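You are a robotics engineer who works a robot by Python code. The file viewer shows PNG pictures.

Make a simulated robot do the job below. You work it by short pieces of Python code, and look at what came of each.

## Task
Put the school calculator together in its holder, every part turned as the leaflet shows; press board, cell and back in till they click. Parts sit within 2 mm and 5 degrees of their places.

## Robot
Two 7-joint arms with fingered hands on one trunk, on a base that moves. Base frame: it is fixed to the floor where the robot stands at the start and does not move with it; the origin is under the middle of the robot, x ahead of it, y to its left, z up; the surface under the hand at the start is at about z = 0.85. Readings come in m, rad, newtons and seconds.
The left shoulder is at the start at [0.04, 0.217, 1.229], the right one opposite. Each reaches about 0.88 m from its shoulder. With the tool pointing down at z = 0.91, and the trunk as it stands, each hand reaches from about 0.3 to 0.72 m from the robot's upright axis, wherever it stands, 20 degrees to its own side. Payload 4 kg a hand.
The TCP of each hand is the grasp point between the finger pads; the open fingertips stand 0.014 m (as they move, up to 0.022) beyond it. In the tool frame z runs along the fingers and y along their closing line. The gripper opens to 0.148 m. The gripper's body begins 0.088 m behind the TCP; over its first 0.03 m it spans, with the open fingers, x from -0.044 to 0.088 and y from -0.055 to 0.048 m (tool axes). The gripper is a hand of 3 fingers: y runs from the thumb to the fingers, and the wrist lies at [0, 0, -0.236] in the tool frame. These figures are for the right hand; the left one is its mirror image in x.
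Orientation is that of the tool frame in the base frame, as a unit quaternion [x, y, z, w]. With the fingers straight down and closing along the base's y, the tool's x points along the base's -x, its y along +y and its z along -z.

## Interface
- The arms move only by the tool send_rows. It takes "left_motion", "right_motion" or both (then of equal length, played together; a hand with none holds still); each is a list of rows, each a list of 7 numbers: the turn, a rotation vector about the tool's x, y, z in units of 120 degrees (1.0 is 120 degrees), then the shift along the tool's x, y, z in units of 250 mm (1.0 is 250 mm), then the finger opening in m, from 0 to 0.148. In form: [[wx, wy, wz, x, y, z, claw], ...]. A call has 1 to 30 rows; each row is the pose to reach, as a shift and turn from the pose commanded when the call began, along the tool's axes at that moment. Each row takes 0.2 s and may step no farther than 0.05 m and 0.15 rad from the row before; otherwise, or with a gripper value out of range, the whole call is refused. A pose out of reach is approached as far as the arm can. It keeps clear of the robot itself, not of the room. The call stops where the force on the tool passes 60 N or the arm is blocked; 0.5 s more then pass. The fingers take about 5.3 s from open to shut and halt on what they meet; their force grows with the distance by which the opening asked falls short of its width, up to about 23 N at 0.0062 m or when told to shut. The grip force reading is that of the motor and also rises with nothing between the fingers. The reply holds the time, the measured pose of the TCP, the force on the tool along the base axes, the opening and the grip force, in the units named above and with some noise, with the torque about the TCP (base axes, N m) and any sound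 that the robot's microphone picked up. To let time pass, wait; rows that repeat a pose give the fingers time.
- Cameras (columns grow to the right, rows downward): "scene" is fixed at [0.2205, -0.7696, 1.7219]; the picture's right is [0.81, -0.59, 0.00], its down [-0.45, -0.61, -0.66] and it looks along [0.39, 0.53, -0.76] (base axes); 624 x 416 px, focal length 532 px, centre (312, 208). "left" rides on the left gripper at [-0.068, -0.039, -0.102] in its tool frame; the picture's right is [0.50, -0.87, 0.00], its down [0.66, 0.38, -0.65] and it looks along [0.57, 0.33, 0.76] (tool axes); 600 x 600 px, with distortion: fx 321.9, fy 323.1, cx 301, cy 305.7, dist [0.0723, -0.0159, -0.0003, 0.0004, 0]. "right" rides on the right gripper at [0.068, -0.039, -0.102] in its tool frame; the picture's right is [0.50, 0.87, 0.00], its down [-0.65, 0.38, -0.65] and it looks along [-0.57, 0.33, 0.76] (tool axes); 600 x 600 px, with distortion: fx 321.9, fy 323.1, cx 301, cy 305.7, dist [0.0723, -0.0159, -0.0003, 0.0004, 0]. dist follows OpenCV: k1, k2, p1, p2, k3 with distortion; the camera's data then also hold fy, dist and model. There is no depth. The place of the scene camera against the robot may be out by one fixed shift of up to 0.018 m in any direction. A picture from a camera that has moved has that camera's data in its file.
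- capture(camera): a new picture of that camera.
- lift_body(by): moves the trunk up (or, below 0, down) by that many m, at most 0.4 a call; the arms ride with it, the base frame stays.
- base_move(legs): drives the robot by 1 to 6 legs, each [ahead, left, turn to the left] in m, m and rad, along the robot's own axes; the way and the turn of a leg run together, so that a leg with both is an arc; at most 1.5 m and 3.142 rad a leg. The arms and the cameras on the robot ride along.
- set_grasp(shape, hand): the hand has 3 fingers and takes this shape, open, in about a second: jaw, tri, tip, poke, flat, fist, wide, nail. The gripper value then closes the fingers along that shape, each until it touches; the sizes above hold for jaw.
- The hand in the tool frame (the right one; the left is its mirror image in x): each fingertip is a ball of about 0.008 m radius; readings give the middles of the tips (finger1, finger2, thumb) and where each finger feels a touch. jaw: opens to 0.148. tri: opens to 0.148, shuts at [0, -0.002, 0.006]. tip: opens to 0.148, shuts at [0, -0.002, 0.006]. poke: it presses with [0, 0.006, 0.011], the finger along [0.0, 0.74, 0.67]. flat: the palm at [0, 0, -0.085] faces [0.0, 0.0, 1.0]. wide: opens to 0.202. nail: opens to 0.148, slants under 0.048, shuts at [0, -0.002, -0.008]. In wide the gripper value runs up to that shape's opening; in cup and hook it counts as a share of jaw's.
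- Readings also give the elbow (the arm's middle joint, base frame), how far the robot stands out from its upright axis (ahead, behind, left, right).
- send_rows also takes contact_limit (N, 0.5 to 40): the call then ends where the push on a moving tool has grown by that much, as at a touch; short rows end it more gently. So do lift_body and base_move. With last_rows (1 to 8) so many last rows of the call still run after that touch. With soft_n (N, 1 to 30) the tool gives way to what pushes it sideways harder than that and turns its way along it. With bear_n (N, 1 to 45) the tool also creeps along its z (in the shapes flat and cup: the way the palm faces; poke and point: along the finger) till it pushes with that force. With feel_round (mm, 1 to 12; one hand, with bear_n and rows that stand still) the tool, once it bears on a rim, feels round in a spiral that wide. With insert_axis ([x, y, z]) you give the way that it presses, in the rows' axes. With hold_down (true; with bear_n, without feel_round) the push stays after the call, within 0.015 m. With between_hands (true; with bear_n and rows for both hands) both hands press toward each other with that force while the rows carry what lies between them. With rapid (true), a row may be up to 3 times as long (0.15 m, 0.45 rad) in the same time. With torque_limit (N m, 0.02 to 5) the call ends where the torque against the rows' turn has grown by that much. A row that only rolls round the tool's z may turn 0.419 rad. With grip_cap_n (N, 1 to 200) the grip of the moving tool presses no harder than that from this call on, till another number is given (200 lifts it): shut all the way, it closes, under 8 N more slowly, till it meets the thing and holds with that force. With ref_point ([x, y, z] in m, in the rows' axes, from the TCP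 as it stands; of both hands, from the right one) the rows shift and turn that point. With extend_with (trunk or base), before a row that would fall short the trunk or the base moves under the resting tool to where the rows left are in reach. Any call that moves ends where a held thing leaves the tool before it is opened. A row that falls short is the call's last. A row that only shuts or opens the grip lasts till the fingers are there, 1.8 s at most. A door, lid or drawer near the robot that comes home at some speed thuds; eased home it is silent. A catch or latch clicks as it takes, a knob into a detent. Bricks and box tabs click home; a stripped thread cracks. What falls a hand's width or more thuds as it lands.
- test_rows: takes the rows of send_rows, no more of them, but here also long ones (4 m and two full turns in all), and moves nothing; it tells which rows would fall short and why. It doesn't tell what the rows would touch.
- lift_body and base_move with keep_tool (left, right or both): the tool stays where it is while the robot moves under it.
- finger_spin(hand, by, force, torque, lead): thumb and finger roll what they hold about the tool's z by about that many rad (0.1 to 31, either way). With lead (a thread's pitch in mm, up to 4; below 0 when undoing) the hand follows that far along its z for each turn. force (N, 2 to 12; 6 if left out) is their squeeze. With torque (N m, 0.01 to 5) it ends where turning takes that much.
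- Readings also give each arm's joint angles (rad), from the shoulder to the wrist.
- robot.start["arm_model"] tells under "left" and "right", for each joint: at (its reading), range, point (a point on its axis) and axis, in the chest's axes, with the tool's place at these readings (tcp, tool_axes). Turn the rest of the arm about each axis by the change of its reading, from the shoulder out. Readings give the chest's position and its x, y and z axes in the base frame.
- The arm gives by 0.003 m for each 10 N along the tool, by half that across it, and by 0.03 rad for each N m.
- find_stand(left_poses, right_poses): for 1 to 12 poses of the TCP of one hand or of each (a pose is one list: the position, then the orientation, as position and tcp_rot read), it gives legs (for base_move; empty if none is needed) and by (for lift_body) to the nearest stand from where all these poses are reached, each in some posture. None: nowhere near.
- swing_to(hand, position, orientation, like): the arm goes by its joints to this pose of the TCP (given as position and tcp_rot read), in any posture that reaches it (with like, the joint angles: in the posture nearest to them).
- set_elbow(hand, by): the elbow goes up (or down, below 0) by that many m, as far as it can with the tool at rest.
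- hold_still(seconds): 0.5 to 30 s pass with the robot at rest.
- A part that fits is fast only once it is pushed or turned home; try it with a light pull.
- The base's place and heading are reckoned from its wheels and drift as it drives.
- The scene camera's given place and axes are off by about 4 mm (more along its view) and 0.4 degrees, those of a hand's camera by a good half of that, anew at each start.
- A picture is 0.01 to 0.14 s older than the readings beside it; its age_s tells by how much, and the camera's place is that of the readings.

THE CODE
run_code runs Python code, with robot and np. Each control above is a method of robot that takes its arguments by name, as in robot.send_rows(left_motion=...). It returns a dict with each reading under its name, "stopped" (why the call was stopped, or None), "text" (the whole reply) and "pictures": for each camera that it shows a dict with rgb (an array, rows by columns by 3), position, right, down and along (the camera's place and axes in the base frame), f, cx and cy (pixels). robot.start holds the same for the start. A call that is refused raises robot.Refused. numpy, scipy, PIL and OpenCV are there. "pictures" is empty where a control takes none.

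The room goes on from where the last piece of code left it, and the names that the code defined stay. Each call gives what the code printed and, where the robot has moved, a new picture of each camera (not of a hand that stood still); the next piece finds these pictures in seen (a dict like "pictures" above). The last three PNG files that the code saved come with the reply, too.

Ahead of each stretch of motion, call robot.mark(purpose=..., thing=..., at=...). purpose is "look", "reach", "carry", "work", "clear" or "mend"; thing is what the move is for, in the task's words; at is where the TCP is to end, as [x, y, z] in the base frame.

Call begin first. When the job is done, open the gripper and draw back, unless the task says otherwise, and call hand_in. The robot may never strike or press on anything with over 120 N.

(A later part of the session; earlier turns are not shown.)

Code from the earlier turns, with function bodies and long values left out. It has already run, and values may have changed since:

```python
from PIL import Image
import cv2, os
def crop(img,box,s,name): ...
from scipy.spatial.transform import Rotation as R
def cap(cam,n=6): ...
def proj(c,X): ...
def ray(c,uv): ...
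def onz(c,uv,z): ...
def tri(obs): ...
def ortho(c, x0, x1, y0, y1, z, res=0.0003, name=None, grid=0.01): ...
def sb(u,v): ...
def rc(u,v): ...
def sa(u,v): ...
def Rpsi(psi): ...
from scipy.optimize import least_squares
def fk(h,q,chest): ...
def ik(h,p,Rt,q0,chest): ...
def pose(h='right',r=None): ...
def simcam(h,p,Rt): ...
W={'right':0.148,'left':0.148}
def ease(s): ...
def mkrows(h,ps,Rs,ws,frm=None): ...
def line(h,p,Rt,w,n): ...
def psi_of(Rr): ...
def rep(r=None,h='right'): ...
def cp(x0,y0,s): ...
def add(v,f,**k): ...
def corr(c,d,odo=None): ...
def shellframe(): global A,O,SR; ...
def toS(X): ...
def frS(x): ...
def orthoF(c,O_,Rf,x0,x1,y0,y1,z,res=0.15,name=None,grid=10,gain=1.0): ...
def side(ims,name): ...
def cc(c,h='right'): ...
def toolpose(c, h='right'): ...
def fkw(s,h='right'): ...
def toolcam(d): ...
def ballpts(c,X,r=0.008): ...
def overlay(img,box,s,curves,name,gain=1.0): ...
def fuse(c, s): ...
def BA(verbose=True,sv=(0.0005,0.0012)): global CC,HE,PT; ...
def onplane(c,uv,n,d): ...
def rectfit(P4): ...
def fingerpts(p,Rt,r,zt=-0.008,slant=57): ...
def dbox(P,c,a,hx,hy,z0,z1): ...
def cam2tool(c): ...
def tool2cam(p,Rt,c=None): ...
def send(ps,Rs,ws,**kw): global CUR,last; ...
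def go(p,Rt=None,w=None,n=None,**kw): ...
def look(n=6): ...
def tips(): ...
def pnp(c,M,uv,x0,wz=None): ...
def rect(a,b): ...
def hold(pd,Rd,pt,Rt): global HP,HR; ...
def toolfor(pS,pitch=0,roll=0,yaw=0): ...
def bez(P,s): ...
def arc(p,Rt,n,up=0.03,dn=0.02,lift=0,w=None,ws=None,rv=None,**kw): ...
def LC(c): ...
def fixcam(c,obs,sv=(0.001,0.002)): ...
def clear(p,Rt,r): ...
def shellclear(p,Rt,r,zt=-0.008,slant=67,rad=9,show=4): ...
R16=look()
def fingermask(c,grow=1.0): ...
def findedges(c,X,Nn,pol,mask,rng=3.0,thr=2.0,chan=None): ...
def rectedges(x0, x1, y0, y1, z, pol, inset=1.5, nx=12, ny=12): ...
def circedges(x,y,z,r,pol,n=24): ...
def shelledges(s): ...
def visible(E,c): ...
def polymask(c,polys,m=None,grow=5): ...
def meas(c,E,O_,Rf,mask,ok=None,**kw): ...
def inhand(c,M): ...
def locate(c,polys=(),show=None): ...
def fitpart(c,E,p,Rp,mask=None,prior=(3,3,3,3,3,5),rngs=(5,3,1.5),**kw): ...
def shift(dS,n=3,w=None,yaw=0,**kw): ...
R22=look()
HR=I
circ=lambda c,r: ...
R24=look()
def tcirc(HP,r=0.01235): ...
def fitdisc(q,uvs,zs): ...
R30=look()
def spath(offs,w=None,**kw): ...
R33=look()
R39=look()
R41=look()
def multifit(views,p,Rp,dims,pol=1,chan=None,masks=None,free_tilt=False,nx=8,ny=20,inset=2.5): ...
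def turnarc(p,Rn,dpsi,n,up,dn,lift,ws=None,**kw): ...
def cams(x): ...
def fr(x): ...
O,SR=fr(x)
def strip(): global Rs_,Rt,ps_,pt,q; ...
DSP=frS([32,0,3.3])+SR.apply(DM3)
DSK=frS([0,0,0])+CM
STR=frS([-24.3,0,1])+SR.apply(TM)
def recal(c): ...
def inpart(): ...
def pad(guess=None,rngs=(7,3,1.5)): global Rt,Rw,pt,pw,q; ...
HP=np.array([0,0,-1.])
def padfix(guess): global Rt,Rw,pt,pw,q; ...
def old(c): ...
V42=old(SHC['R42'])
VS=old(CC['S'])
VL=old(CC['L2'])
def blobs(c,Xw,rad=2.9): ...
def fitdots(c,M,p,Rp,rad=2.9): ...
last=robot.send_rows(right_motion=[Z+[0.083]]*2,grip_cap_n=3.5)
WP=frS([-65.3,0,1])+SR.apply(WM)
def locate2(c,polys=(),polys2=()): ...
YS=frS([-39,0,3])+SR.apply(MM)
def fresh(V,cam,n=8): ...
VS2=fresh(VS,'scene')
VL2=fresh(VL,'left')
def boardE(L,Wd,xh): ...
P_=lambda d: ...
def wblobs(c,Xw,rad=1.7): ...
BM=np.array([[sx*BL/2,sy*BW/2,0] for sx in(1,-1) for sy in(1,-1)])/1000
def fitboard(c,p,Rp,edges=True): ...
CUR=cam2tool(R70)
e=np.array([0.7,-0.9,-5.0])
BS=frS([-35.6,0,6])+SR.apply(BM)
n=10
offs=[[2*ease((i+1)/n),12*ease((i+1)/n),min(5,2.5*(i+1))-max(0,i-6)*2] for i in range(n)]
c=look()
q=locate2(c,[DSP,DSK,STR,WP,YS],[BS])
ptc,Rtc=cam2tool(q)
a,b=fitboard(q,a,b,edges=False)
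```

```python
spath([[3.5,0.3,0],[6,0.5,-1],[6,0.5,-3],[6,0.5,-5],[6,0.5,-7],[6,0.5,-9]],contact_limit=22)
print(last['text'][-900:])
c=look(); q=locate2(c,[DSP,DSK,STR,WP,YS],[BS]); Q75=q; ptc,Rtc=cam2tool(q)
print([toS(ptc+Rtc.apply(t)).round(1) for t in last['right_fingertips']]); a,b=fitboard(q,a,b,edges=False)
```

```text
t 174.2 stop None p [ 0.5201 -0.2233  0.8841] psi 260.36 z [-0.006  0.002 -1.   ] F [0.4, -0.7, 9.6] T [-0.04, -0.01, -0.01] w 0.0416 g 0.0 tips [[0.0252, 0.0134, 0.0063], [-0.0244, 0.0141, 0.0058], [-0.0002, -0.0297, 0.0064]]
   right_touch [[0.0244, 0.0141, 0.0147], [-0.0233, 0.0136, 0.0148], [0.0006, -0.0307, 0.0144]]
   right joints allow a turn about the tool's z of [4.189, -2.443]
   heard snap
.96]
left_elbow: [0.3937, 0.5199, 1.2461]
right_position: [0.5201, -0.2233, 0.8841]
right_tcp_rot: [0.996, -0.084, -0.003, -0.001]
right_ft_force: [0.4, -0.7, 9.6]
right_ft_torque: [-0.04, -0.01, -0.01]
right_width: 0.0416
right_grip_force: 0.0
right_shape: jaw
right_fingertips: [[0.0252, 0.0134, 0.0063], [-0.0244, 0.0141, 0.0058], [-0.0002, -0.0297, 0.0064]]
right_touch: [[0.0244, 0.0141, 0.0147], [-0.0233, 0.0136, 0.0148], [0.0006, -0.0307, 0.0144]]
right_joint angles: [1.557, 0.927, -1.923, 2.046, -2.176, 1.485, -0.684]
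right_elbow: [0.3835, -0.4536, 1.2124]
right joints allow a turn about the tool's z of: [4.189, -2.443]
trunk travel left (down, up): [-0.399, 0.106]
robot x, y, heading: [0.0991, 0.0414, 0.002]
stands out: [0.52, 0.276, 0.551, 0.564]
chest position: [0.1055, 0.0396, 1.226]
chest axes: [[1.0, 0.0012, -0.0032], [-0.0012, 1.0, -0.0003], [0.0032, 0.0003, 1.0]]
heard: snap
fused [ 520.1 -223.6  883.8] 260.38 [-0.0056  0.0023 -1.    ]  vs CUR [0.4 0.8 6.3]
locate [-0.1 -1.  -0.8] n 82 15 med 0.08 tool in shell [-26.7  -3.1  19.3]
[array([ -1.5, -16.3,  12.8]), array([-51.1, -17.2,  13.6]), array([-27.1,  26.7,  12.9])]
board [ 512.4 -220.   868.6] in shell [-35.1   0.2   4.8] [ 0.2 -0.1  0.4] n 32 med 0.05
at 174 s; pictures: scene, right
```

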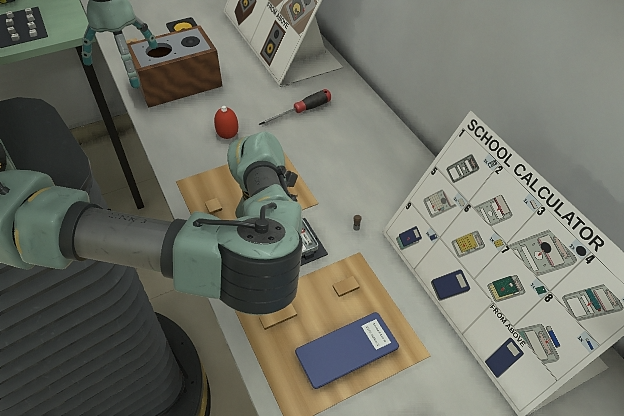

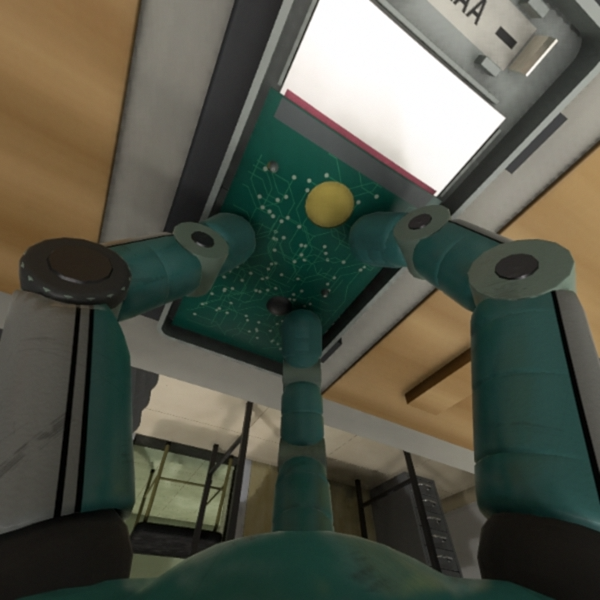

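```python
PC_=np.array([0.6745,-0.0155,0.868])
views={k:v for k,v in globals().items() if isinstance(v,dict) and 'rgb' in v and 'position' in v}
views.update({'CC'+k:v for k,v in CC.items() if isinstance(v,dict) and 'rgb' in v})
def sees(v,X):
    d=X-v['position']; 
    if d@v['along']/np.linalg.norm(d)<0.6: return None
    u=proj(v,X)[0]; h,w=v['rgb'].shape[:2]
    return (round(np.linalg.norm(d),3),u.round().tolist()) if 10<u[0]<w-10 and 10<u[1]<h-10 else None
print('seat',[(k,sees(v,frS([59.6,0,3]))) for k,v in views.items() if sees(v,frS([59.6,0,3]))])
print('cell',[(k,sees(v,PC_)) for k,v in views.items() if sees(v,PC_)])
```

```text
seat [('S0', (np.float64(1.079), [310.0, 239.0])), ('R0', (np.float64(0.508), [244.0, 300.0])), ('s', (np.float64(1.079), [310.0, 239.0])), ('R1', (np.float64(0.447), [248.0, 240.0])), ('S1', (np.float64(1.079), [310.0, 239.0])), ('R2', (np.float64(0.24), [207.0, 209.0])), ('L2', (np.float64(0.65), [415.0, 438.0])), ('S2', (np.float64(1.079), [310.0, 239.0])), ('L3', (np.float64(0.651), [415.0, 437.0])), ('L4', (np.float64(0.651), [415.0, 437.0])), ('L6', (np.float64(0.651), [415.0, 437.0])), ('L7', (np.float64(0.651), [415.0, 437.0])), ('L15', (np.float64(0.651), [415.0, 437.0])), ('R16', (np.float64(0.131), [219.0, 221.0])), ('R16f', (np.float64(0.13), [219.0, 221.0])), ('R17', (np.float64(0.126), [215.0, 229.0])), ('c2', (np.float64(0.236), [207.0, 203.0])), ('c1', (np.float64(0.443), [248.0, 236.0])), ('R18', (np.float64(0.122), [216.0, 235.0])), ('R19', (np.float64(0.121), [220.0, 236.0])), ('R22', (np.float64(0.16), [190.0, 323.0])), ('R23', (np.float64(0.154), [185.0, 337.0])), ('R24', (np.float64(0.166), [197.0, 308.0])), ('R25', (np.float64(0.158), [178.0, 326.0])), ('R26', (np.float64(0.156), [174.0, 328.0])), ('R27', (np.float64(0.157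), [188.0, 327.0])), ('R28', (np.float64(0.156), [193.0, 334.0])), ('R29', (np.float64(0.155), [183.0, 332.0])), ('R30', (np.float64(0.173), [141.0, 280.0])), ('R31', (np.float64(0.165), [117.0, 291.0])), ('R32', (np.float64(0.166), [104.0, 286.0])), ('R42', (np.float64(0.175), [434.0, 324.0])), ('R43', (np.float64(0.311), [346.0, 469.0])), ('R44', (np.float64(0.303), [351.0, 486.0])), ('R45', (np.float64(0.304), [351.0, 486.0])), ('R46', (np.float64(0.3), [423.0, 482.0])), ('R47', (np.float64(0.302), [423.0, 482.0])), ('R48', (np.float64(0.304), [421.0, 470.0])), ('V1', (np.float64(0.442), [248.0, 237.0])), ('V42', (np.float64(0.174), [436.0, 323.0])), ('V0', (np.float64(0.504), [246.0, 300.0])), ('VS', (np.float64(1.074), [305.0, 235.0])), ('VL', (np.float64(0.646), [416.0, 440.0])), ('l', (np.float64(0.649), [415.0, 438.0])), ('VS2', (np.float64(1.074), [305.0, 235.0])), ('VL2', (np.float64(0.646), [416.0, 440.0])), ('CCS', (np.float64(1.075), [305.0, 236.0])), ('CCR0', (np.float64(0.505), [246.0, 299.0])), ('CCR1', (np.float64(0.443), [248.0, 236.0])), ('CCR2', (np.float64(0.236), [207.0, 203.0])), ('CCL2', (np.float64(0.647), [416.0, 440.0]))]
cell [('S0', (np.float64(1.226), [277.0, 163.0])), ('R0', (np.float64(0.627), [338.0, 370.0])), ('s', (np.float64(1.226), [277.0, 163.0])), ('R1', (np.float64(0.552), [352.0, 330.0])), ('S1', (np.float64(1.226), [277.0, 163.0])), ('R2', (np.float64(0.378), [308.0, 397.0])), ('L2', (np.float64(0.485), [479.0, 351.0])), ('S2', (np.float64(1.226), [277.0, 163.0])), ('R3', (np.float64(0.207), [89.0, 188.0])), ('L3', (np.float64(0.486), [479.0, 349.0])), ('L4', (np.float64(0.486), [479.0, 349.0])), ('L6', (np.float64(0.486), [479.0, 349.0])), ('R7', (np.float64(0.218), [11.0, 283.0])), ('L7', (np.float64(0.486), [479.0, 349.0])), ('L15',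 (np.float64(0.486), [479.0, 349.0])), ('R16', (np.float64(0.317), [62.0, 452.0])), ('R16f', (np.float64(0.316), [62.0, 453.0])), ('R17', (np.float64(0.315), [57.0, 461.0])), ('c2', (np.float64(0.374), [309.0, 395.0])), ('c1', (np.float64(0.547), [353.0, 328.0])), ('R18', (np.float64(0.313), [55.0, 468.0])), ('R19', (np.float64(0.311), [56.0, 469.0])), ('R22', (np.float64(0.338), [344.0, 501.0])), ('R23', (np.float64(0.336), [345.0, 513.0])), ('R24', (np.float64(0.341), [344.0, 488.0])), ('R25', (np.float64(0.339), [339.0, 489.0])), ('R26', (np.float64(0.337), [338.0, 492.0])), ('R27', (np.float64(0.34), [343.0, 490.0])), ('R28', (np.float64(0.339), [347.0, 504.0])), ('R29', (np.float64(0.336), [344.0, 505.0])), ('R30', (np.float64(0.342), [274.0, 478.0])), ('R31', (np.float64(0.336), [267.0, 491.0])), ('R32', (np.float64(0.335), [262.0, 489.0])), ('R33', (np.float64(0.142), [137.0, 295.0])), ('R34', (np.float64(0.132), [143.0, 331.0])), ('R35', (np.float64(0.132), [144.0, 331.0])), ('R36', (np.float64(0.134), [147.0, 335.0])), ('R37', (np.float64(0.139), [156.0, 321.0])), ('R38', (np.float64(0.134), [148.0, 331.0])), ('R39', (np.float64(0.139), [158.0, 315.0])), ('R40', (np.float64(0.135), [150.0, 333.0])), ('R41', (np.float64(0.139), [155.0, 320.0])), ('V1', (np.float64(0.546), [353.0, 329.0])), ('V0', (np.float64(0.624), [339.0, 369.0])), ('VS', (np.float64(1.221), [272.0, 158.0])), ('VL', (np.float64(0.48), [481.0, 353.0])), ('l', (np.float64(0.484), [479.0, 350.0])), ('VS2', (np.float64(1.221), [272.0, 158.0])), ('VL2', (np.float64(0.48), [481.0, 353.0])), ('CCS', (np.float64(1.222), [272.0, 159.0])), ('CCR0', (np.float64(0.624), [339.0, 369.0])), ('CCR1', (np.float64(0.547), [353.0, 328.0])), ('CCR2', (np.float64(0.374), [309.0, 395.0])), ('CCL2', (np.float64(0.481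), [480.0, 352.0])), ('CCR3', (np.float64(0.204), [81.0, 183.0]))]
at 174 s; pictures: none, as the robot has not moved
```

```python
def zoom(v,X,half,size=440,gain=1.3):
    u=proj(v,X)[0]; d=np.linalg.norm(X-v['position']); h=int(half/d*v['f']*1.1)
    img=v['f32'] if 'f32' in v else v['rgb'].astype(float)
    im=Image.fromarray(np.clip(img*gain,0,255).astype(np.uint8)).crop((int(u[0])-h,int(u[1])-h,int(u[0])+h,int(u[1])+h)).resize((size,size),Image.LANCZOS); return np.array(im)
Image.fromarray(np.vstack([np.hstack([zoom(v,PC_,0.032) for v in row]) for row in((CC['R3'],R33,R41),(VL2,VS2,R22))])).save('a.png')
Image.fromarray(np.vstack([np.hstack([zoom(v,frS([59.6,0,3]),0.042,640) for v in row]) for row in((R16,V42),(R30,R24))])).save('b.png')
```

```text
at 174 s; pictures: a.png, b.png
```

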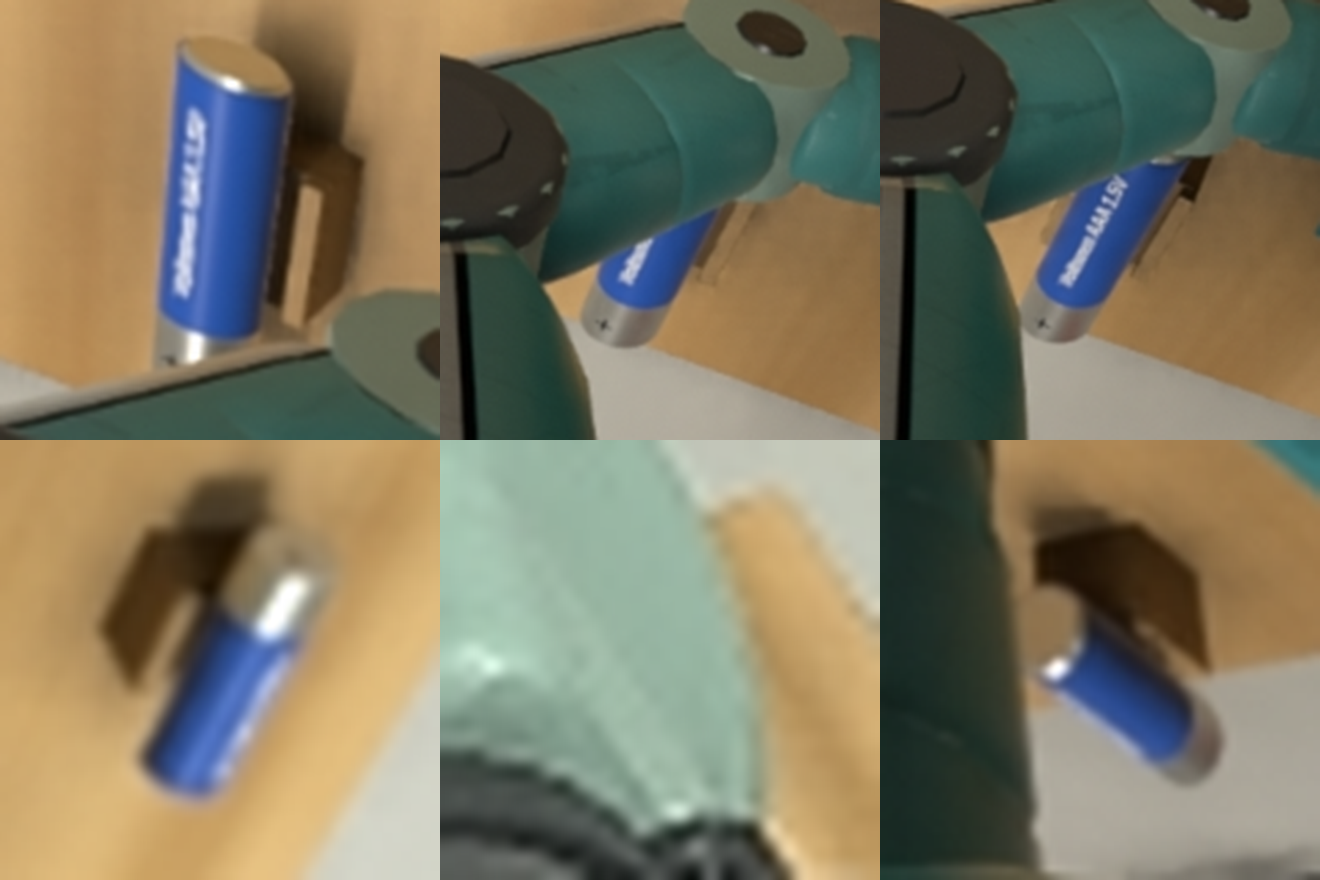

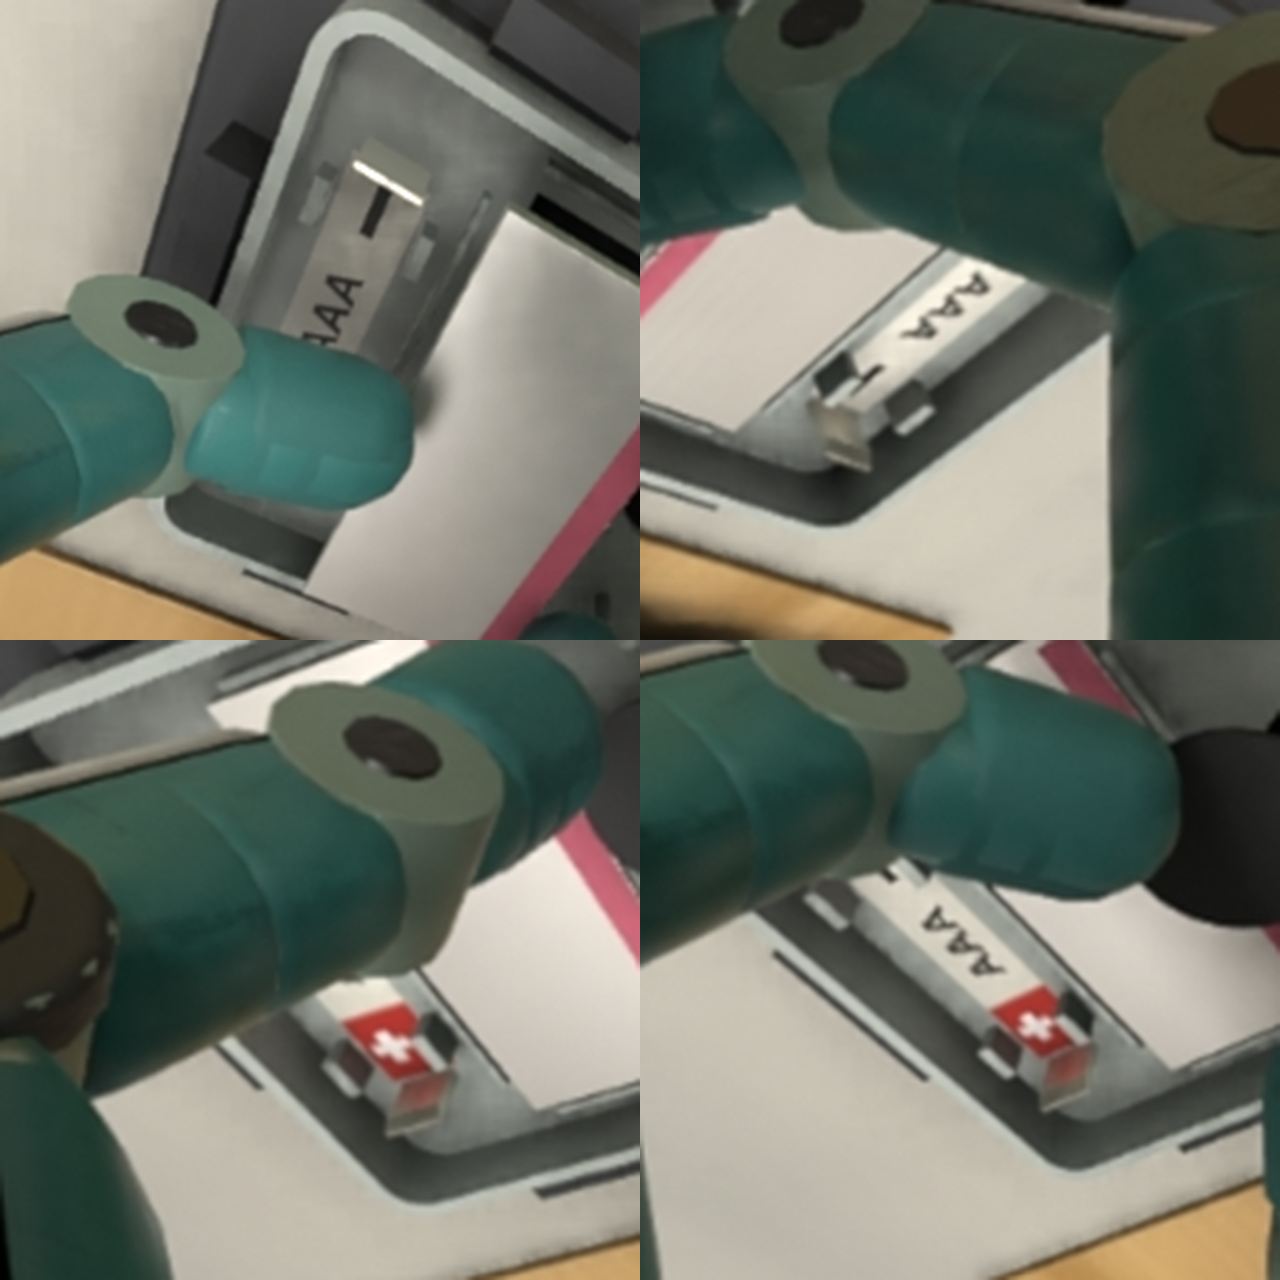

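```python
for n_ in('R22','R33','R37','R41','R16','R24','R30'): print(n_,'nom' in globals()[n_],globals()[n_]['position'].round(3))
def cylpts(v,p,ax,L=44.0,r=5.25):
    d=v['position']-p; d=d-ax*(d@ax); D=np.linalg.norm(d); d/=D; s=np.cross(ax,d); k=r/1000/D
    pts=[p+ax*t/1000+r/1000*(d*k+sg*s*np.sqrt(1-k*k)) for t in np.linspace(-L/2,L/2,25) for sg in(1,-1)]
    pts+=[p+ax*t/1000+r/1000*(d*np.cos(a)+s*np.sin(a)) for t in(-L/2,L/2) for a in np.linspace(0,2*np.pi,24)]
    return proj(v,np.array(pts))
def boxpts(v,p,Rp,x0,x1,y0,y1,z0,z1,st=1.5):
    P=[]
    for z in(z0,z1):
        for x in(x0,x1): P+=[[x,y,z] for y in np.arange(y0,y1,st)]
        for y in(y0,y1): P+=[[x,y,z] for x in np.arange(x0,x1,st)]
    for x in(x0,x1):
        for y in(y0,y1): P+=[[x,y,z] for z in np.arange(z0,z1,st)]
    return proj(v,p+Rp.apply(np.array(P)/1000))
def zov(v,X,half,curves,size=440,gain=1.3):
    u=proj(v,X)[0]; d=np.linalg.norm(X-v['position']); h=int(half/d*v['f']*1.1)
    im=overlay(v['f32'] if 'f32' in v else v['rgb'].astype(float),(int(u[0])-h,int(u[1])-h,int(u[0])+h,int(u[1])+h),size/(2*h),curves,None,gain); return cv2.resize(im,(size,size))
RC=R.from_euler('z',-10,degrees=True)
def cellov(v): return [(cylpts(v,PC_,RC.apply([0,1,0])),(255,255,0)),(boxpts(v,PC_,RC,-9,9,-10,10,-15,-2.5),(0,255,0))]
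Image.fromarray(np.vstack([np.hstack([zov(v,PC_,0.032,cellov(v),640) for v in row]) for row in((CC['R3'],R41),(VL2,R39))])).save('a.png')
```

```text
R22 True [ 0.498 -0.284  0.976]
R33 True [ 0.649 -0.114  0.967]
R37 True [ 0.659 -0.118  0.96 ]
R41 True [ 0.658 -0.118  0.961]
R16 True [ 0.594 -0.3    0.981]
R24 True [ 0.499 -0.283  0.986]
R30 True [ 0.494 -0.279  0.991]
at 174 s; pictures: a.png
```

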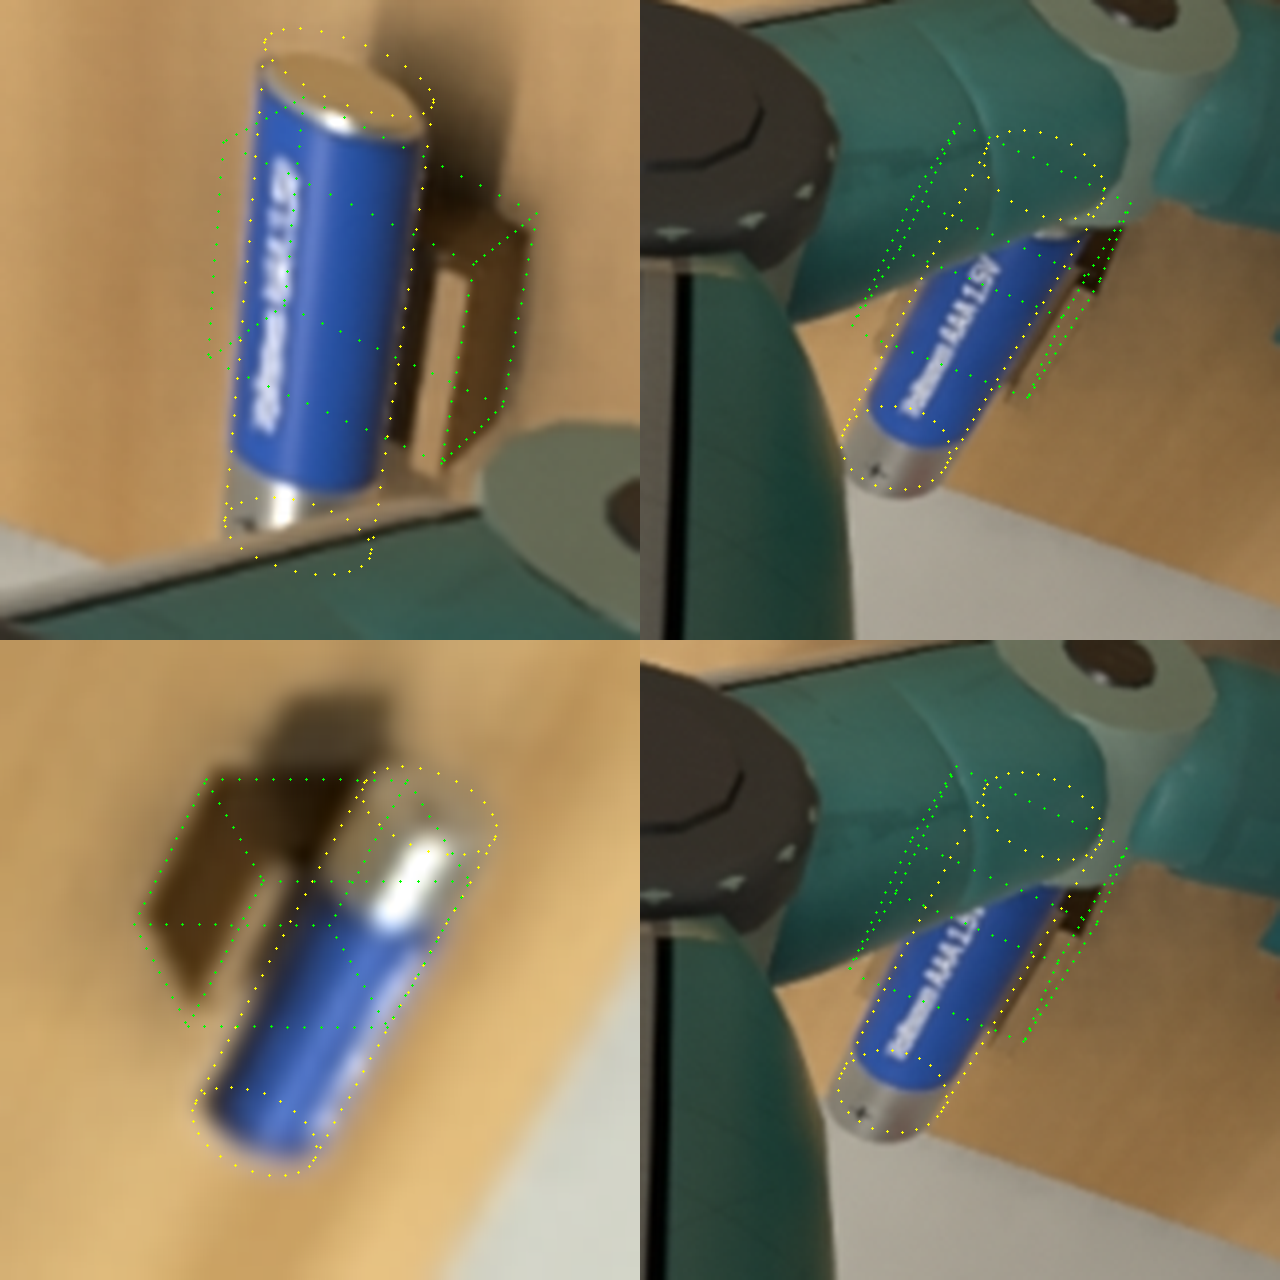

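```python
PC_=np.array([0.6748,-0.0137,0.868])
Rg=Rpsi(170); G=PC_+RC.apply([0.0165,0,0])+[0,0,0.008]
robot.mark(purpose="reach",thing="AAA cell",at=[float(x) for x in G])
CUR=(CUR[0]+[0.0008,0.0005,0.001],CUR[1])
arc(G+[0,0,0.02],Rg,16,up=0.04,dn=0.035,lift=2,w=0.066,ws=[0.042,0.042])
c=look(); R76=c
Image.fromarray(np.hstack([zov(c,PC_,0.04,[],640),zov(c,PC_,0.04,cellov(c),640)])).save('a.png')
```

```text
t 179.1 stop None p [ 0.6908 -0.0163  0.8967] psi 170.02 z [-0.003  0.003 -1.   ] F [0.4, -0.5, 0.0] T [0.02, -0.02, 0.03] w 0.065 g 0.0 tips [[0.0352, 0.0196, 0.0062], [-0.0354, 0.0191, 0.0061], [0.0, -0.0409, 0.0058]]
   right joints allow a turn about the tool's z of [2.618, -3.665]
fused [690.8 -16.3 896.7] 170.0 [-0.0014  0.002  -1.    ]  vs CUR [-0.3  0.3  0.7]
at 179 s; pictures: scene, right, a.png
```

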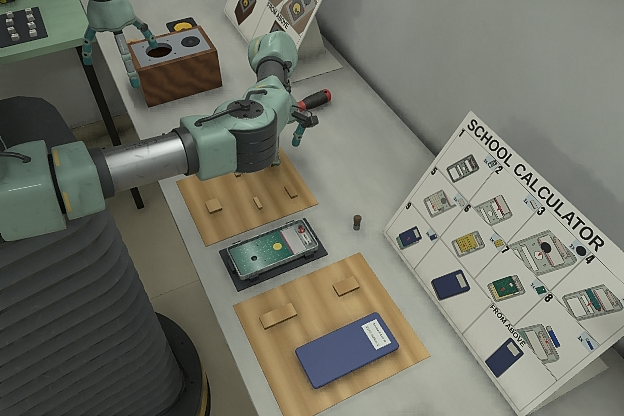

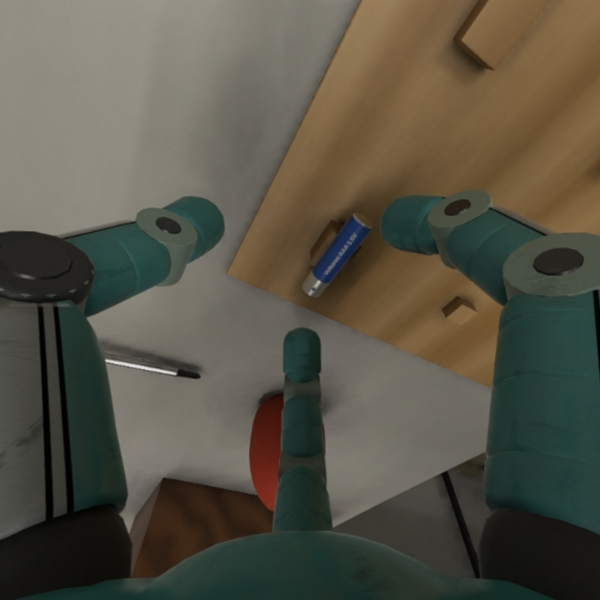

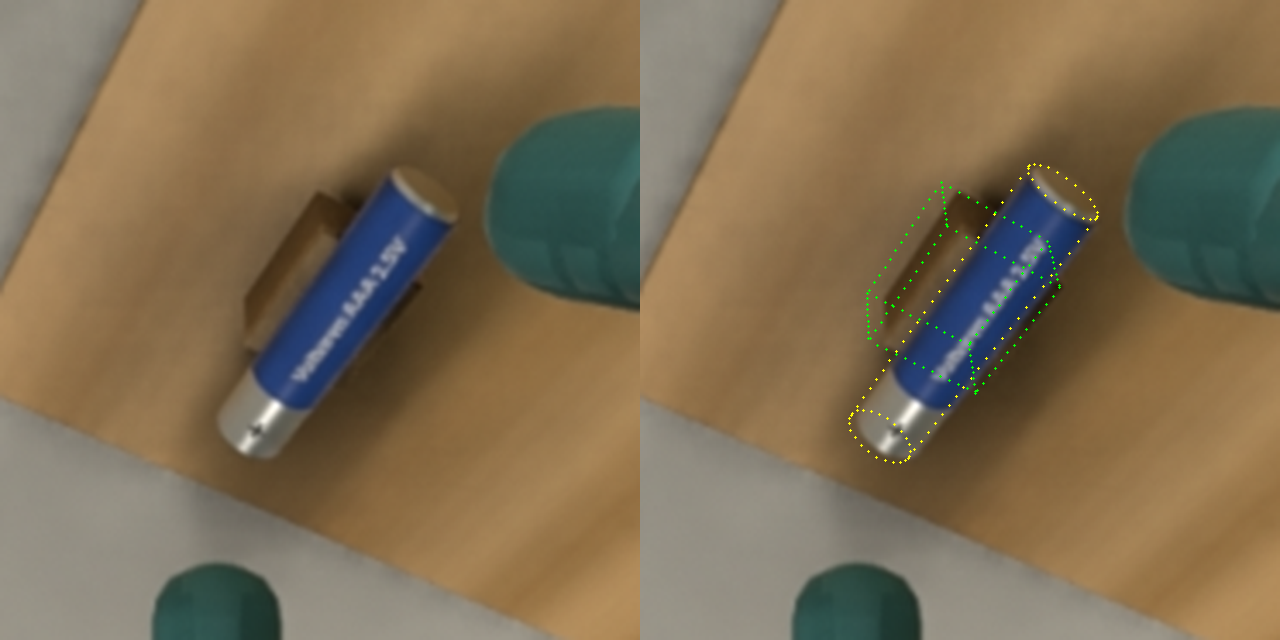

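```python
def cellE(v,p,Rp,r,t0,t1):
    # cell frame: y along axis (+ end), returns edge rows in that frame
    d=Rp.inv().apply(v['position']-p)*1000; d[1]=0; D=np.linalg.norm(d); d/=D; ax=np.array([0,1.,0]); s=np.cross(ax,d); k=r/D; E=[]
    for t in np.linspace(t0+2.5,t1-2.5,12):
        for sg in(1,-1): E.append(np.r_[ax*t+r*(d*k+sg*s*np.sqrt(1-k*k)),ax,-sg*s,1])
    for t,sg in((t0,1),(t1,-1)):
        for a in np.linspace(-0.8,0.8,5): E.append(np.r_[ax*t+r*(d*np.cos(a)+s*np.sin(a)),-d*np.sin(a)+s*np.cos(a),sg*ax,1])
    return np.array(E)
CT=[5.15,-21.0,13.0]
def fitcell(vs,p,Rp,prior=(3,3,3,0.3,1,5),free=False,rngs=(6,3,1.5)):
    x=np.r_[np.zeros(6),CT[0],CT[2]]; P_=lambda d:(p+d[:3]/1000,Rp*R.from_rotvec(np.radians(d[3:6])))
    for rng in rngs:
        Ms=[meas(v,cellE(v,*P_(x),x[6],CT[1],x[7]),*P_(x),fingermask(v,0.85) if v['rgb'].shape[0]==600 else None,rng=rng,chan=[-1,0,1],thr=5) for v in vs]
        def fun(x):
            a,b=P_(x)
            return np.concatenate([((proj(v,a+b.apply(cellE(v,a,b,x[6],CT[1],x[7])[i,:3]/1000))-uv)*n).sum(1)/0.4 for v,(i,uv,n) in zip(vs,Ms) if len(i)]+[x[:6]/np.array(prior),(x[6:]-[CT[0],CT[2]])/(1 if free else 0.01)])
        so=least_squares(fun,x,loss='soft_l1',f_scale=rng); x=so.x
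    a,b=P_(x); print('cell',(a*1000).round(1),b.as_euler('xyz',degrees=True).round(1),'in shell',toS(a).round(1),(SR.inv()*b).as_euler('xyz',degrees=True).round(1),x[6:].round(2),[len(m[0]) for m in Ms],'med %.2f'%(np.median(np.abs(so.fun))*.4)); return a,b,x[6:]
for v in (CC['R3'],):
    if 'f32' not in v: v['f32']=v['rgb'].astype(np.float32)
pc,rc,dc=fitcell([R76,VL2,CC['R3'],R41],PC_,RC,free=True)
pc2,rc2,dc2=fitcell([R76],pc,rc,prior=(3,3,0.01,0.01,1,5),free=True)
VL3=fresh(VL,'left',12); VS3=fresh(VS,'scene',8)
Image.fromarray(np.hstack([zov(c,PC_,0.035,[(cylpts(c,pc2,rc2.apply([0,1,0]),43.4,5.15),(255,255,0))],640),zov(VL3,PC_,0.05,[(cylpts(VL3,pc2,rc2.apply([0,1,0]),43.4,5.15),(255,255,0))],640)])).save('a.png')
```

```text
cell [674.5 -14.8 869.2] [ 0.   0.  -9.5] in shell [ 89.4 230.2   5.5] [0.  0.  0.4] [ 4.98 11.43] [34, 34, 23, 5] med 0.24
cell [674.5 -14.8 869.2] [ 0.   0.  -9.8] in shell [ 89.4 230.1   5.5] [0.  0.  0.1] [ 5.06 11.27] [34] med 0.05
left [-0.7  2.8  6. ]
scene [-6.6 -4.9  0.1]
at 179 s; pictures: a.png
```

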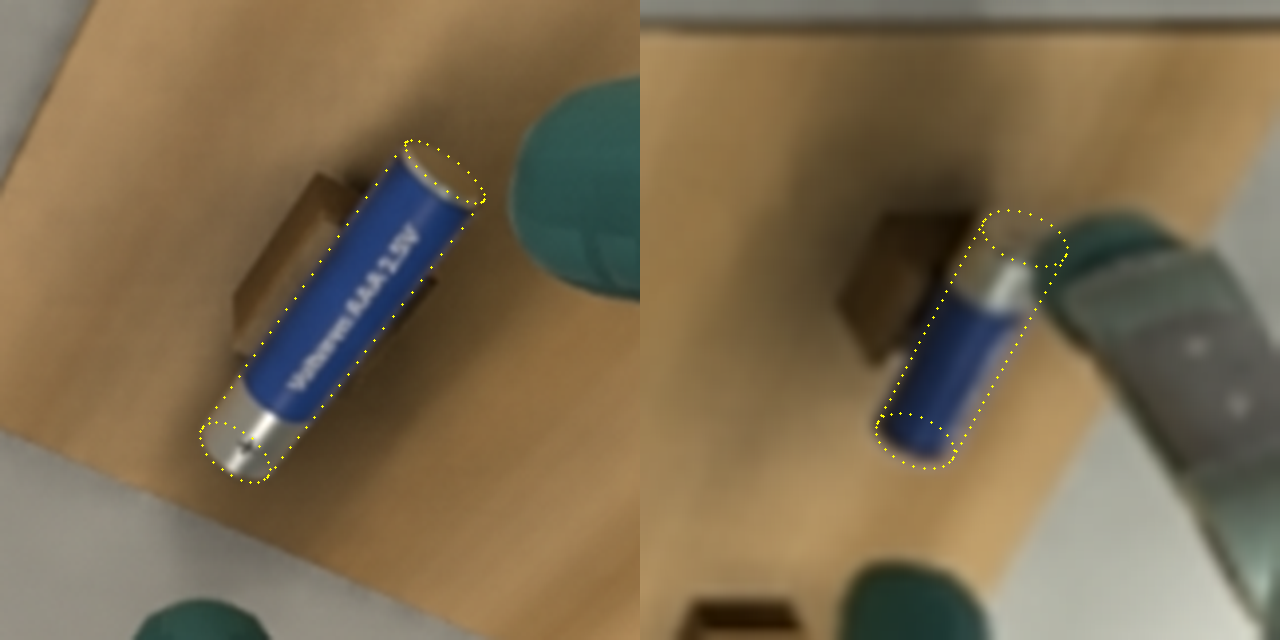

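```python
CT=[5.1,-21.0,11.5]
pc=np.array([0.6742,-0.0138,0.8683]); rc=R.from_euler('z',-9.8,degrees=True)
Rg=Rpsi(170.2); G=pc+rc.apply([0.0157,0,0])+[0,0,0.0065]
CUR=cam2tool(R76); p0=CUR[0]; W['right']=0.060
send([p0+(G-p0)*np.array([min(1,s*1.6),min(1,s*1.6),s]) for s in (0.25,0.55,0.8,0.95,1)],[Rg]*5,[0.066,0.063,0.060,0.060,0.060],contact_limit=3)
c=look(); R77=c; ptc,Rtc=cam2tool(c)
a,b,_=fitcell([R76,R77],pc,rc,free=True)
a,b,_=fitcell([R77],pc,rc,prior=(3,3,0.01,0.01,1,5),free=True)
hold(a,b,ptc,Rtc); print(inpart())
VL3=fresh(VL,'left',12)
tp=[(ballpts(VL3,ptc+Rtc.apply(t)),(255,0,0)) for t in last['right_fingertips']]
Image.fromarray(np.hstack([zov(c,PC_,0.04,[(cylpts(c,a,b.apply([0,1,0]),43.4,5.15),(255,255,0))]+tips(),640),zov(VL3,PC_,0.06,tp+[(cylpts(VL3,a,b.apply([0,1,0]),43.4,5.15),(255,255,0))],640)])).save('a.png')
```

```text
t 180.5 stop None p [ 0.6899 -0.016   0.8749] psi 170.02 z [-0.003  0.003 -1.   ] F [-0.2, -0.2, 0.3] T [0.01, 0.02, 0.0] w 0.0605 g 0.1 tips [[0.0327, 0.019, 0.0061], [-0.0337, 0.0198, 0.0058], [0.0008, -0.0376, 0.0065]]
   right joints allow a turn about the tool's z of [2.618, -3.665]
fused [689.1 -17.1 875.2] 170.05 [-0.0018  0.0026 -1.    ]  vs CUR [-0.6 -0.7  0.4]
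cell [674.3 -14.7 868.7] [ 0.  -0.  -9.9] in shell [ 89.2 230.3   4.9] [ 0. -0. -0.] [ 5.1  11.47] [34, 34] med 0.07
cell [674.1 -14.6 868.3] [ 0.  -0.  -9.9] in shell [ 89.  230.3   4.5] [ 0. -0. -0.] [ 5.13 11.66] [34] med 0.06
in hand [ 0.1 15.2  6.9]
[[-3.8, -32.6, 0.8], [-4.6, 33.8, 1.2], [52.8, -0.7, 0.3]]
left [-0.7  2.8  6. ]
at 181 s; pictures: scene, right, a.png
```

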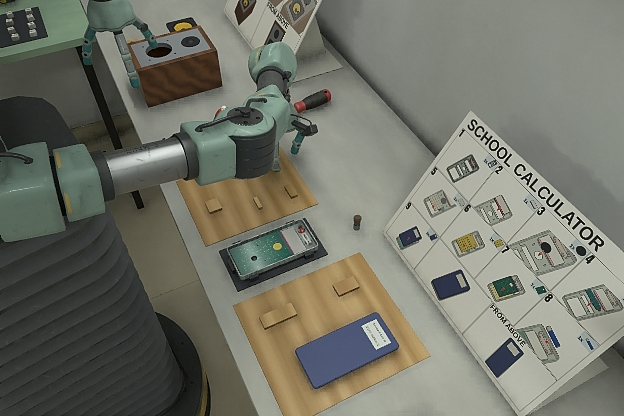

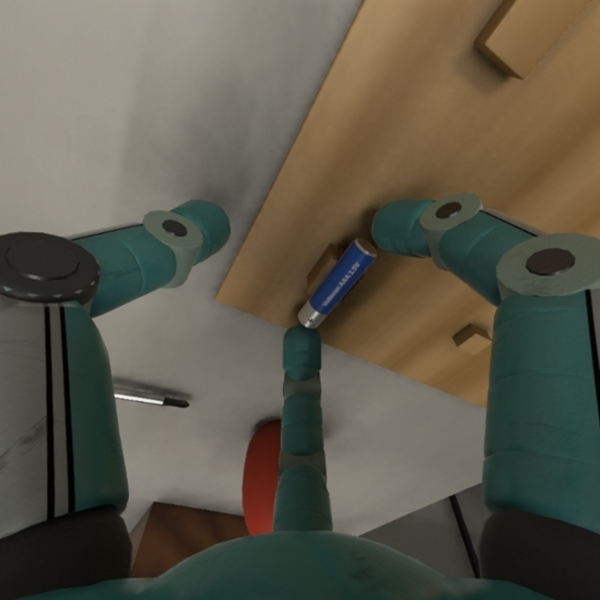

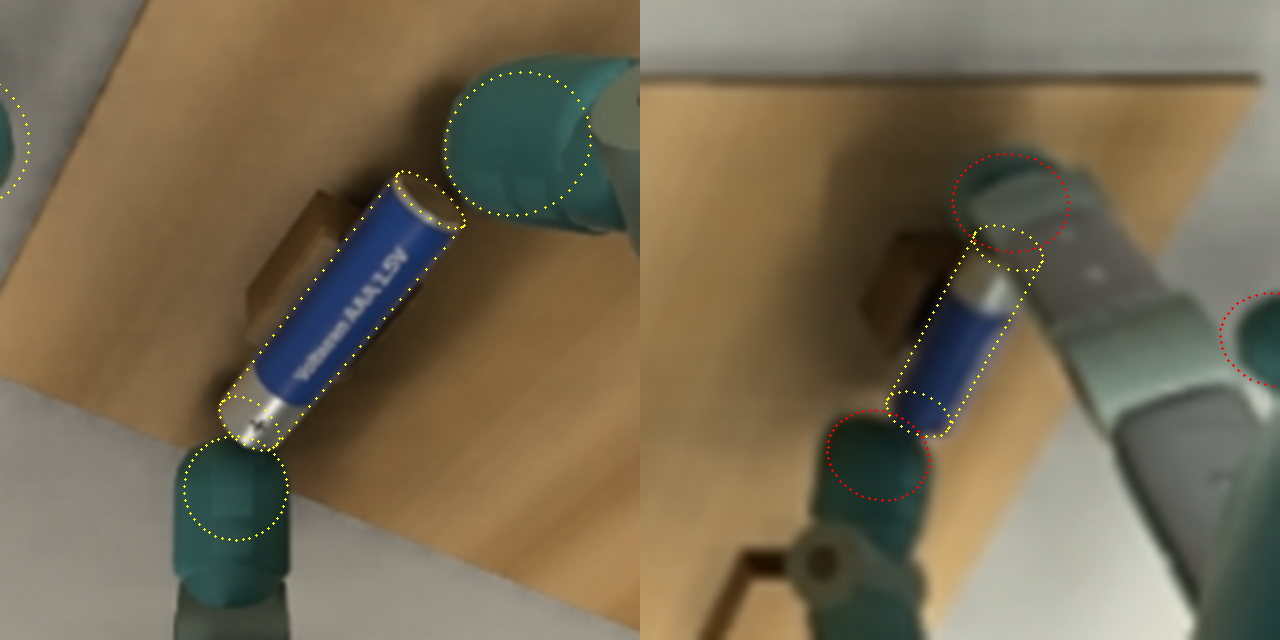

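```python
spath([[0.9,0.3,0],[0.9,0.3,0]],w=[0.056,0.045],grip_cap_n=3.5)
c=look(); R78=c; ptc,Rtc=cam2tool(c)
a,b,_=fitcell([c],a,b,prior=(3,3,0.3,1,1,5))
hold(a,b,ptc,Rtc); print(inpart())
Image.fromarray(zov(c,PC_,0.04,[(cylpts(c,a,b.apply([0,1,0]),43.4,5.15),(255,255,0))]+tips(),640)).save('a.png')
```

```text
t 185.9 stop None p [ 0.6888 -0.0165  0.8759] psi 170.02 z [-0.003  0.003 -1.   ] F [-1.7, 0.7, 1.0] T [0.0, 0.05, 0.02] w 0.0494 g 3.0 tips [[0.0289, 0.0161, 0.0054], [-0.0278, 0.0159, 0.0048], [-0.0001, -0.0286, 0.0048]]
   right_touch [[0.0219, 0.0158, 0.0047], [-0.0218, 0.0161, 0.0055], None]
   right joints allow a turn about the tool's z of [2.618, -3.665]
fused [689.9 -16.5 875.7] 170.05 [-0.0014  0.0018 -1.    ]  vs CUR [-0.7 -0.2  0.9]
cell [674.6 -12.8 868.5] [-0.3 -0.  -9.7] in shell [ 89.2 232.1   4.8] [-0.3 -0.   0.2] [ 5.1 11.5] [29] med 0.12
in hand [-1.  15.6  7.2]
[[-0.6, -29.9, 1.6], [-0.2, 26.8, 2.5], [44.2, -1.1, 2.3], [-0.3, -22.9, 2.3], [-0.4, 20.8, 1.8], None]
at 186 s; pictures: scene, right, a.png
```

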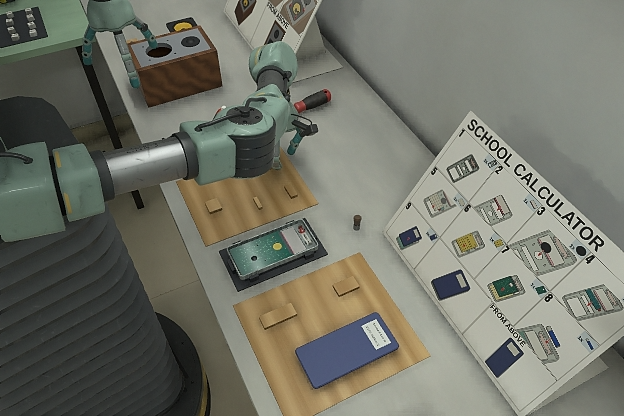

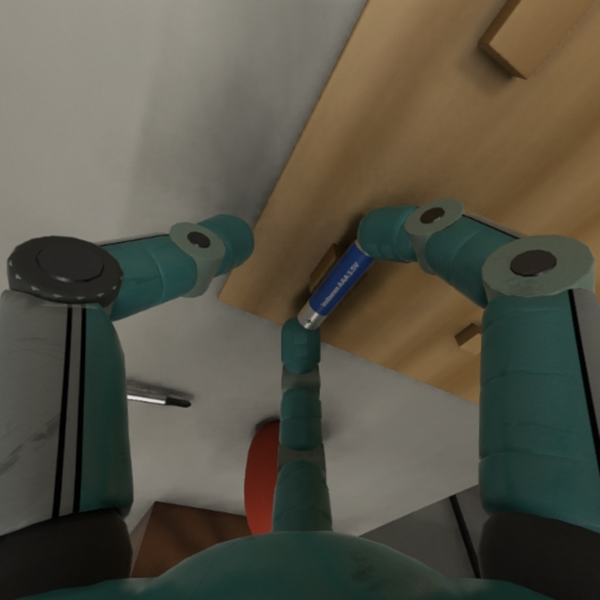

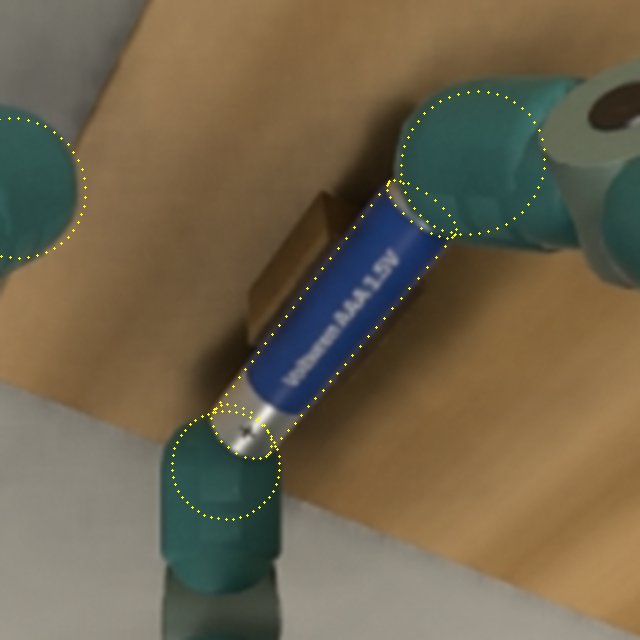

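```python
pt,Rt=toolfor([59.6,0,17])
robot.mark(purpose="carry",thing="AAA cell",at=[float(x) for x in pt])
spath([[-0.8,0,0.7],[-1.2,0,2],[-1.2,0,5],[-1.2,0,10]])
c=look(); R79=c; ptc,Rtc=cam2tool(c)
a,b,_=fitcell([c],ptc+Rtc.apply(HP),Rtc*HR,prior=(3,3,0.3,1,1,5))
hold(a,b,ptc,Rtc); print(inpart())
Image.fromarray(zov(c,a,0.04,[(cylpts(c,a,b.apply([0,1,0]),43.4,5.15),(255,255,0))]+tips(),640)).save('a.png')
```

```text
t 187.2 stop None p [ 0.6884 -0.0161  0.8832] psi 170.02 z [-0.001  0.002 -1.   ] F [0.3, 0.4, -0.4] T [-0.01, -0.02, 0.0] w 0.0489 g 3.3 tips [[0.0292, 0.0155, 0.0051], [-0.0276, 0.015, 0.005], [-0.0001, -0.0286, 0.0048]]
   right_touch [[0.0215, 0.0152, 0.0051], [-0.0214, 0.015, 0.0049], None]
   right joints allow a turn about the tool's z of [2.618, -3.665]
fused [688.7 -16.4 883.2] 170.06 [-5.0e-04  1.1e-03 -1.0e+00]  vs CUR [-0.7 -0.2 -1.6]
cell [674.9 -13.6 876.7] [  0.7  -0.1 -10.7] in shell [ 89.5 231.4  12.9] [ 0.7 -0.1 -0.8] [ 5.11 11.5 ] [31] med 0.17
in hand [-0.3 14.1  6.5]
[[-1.0, -29.5, 1.7], [-1.3, 27.3, 1.2], [42.7, 0.3, 1.6], [-0.8, -21.8, 1.7], [-1.2, 21.1, 1.4], None]
at 187 s; pictures: scene, right, a.png
```

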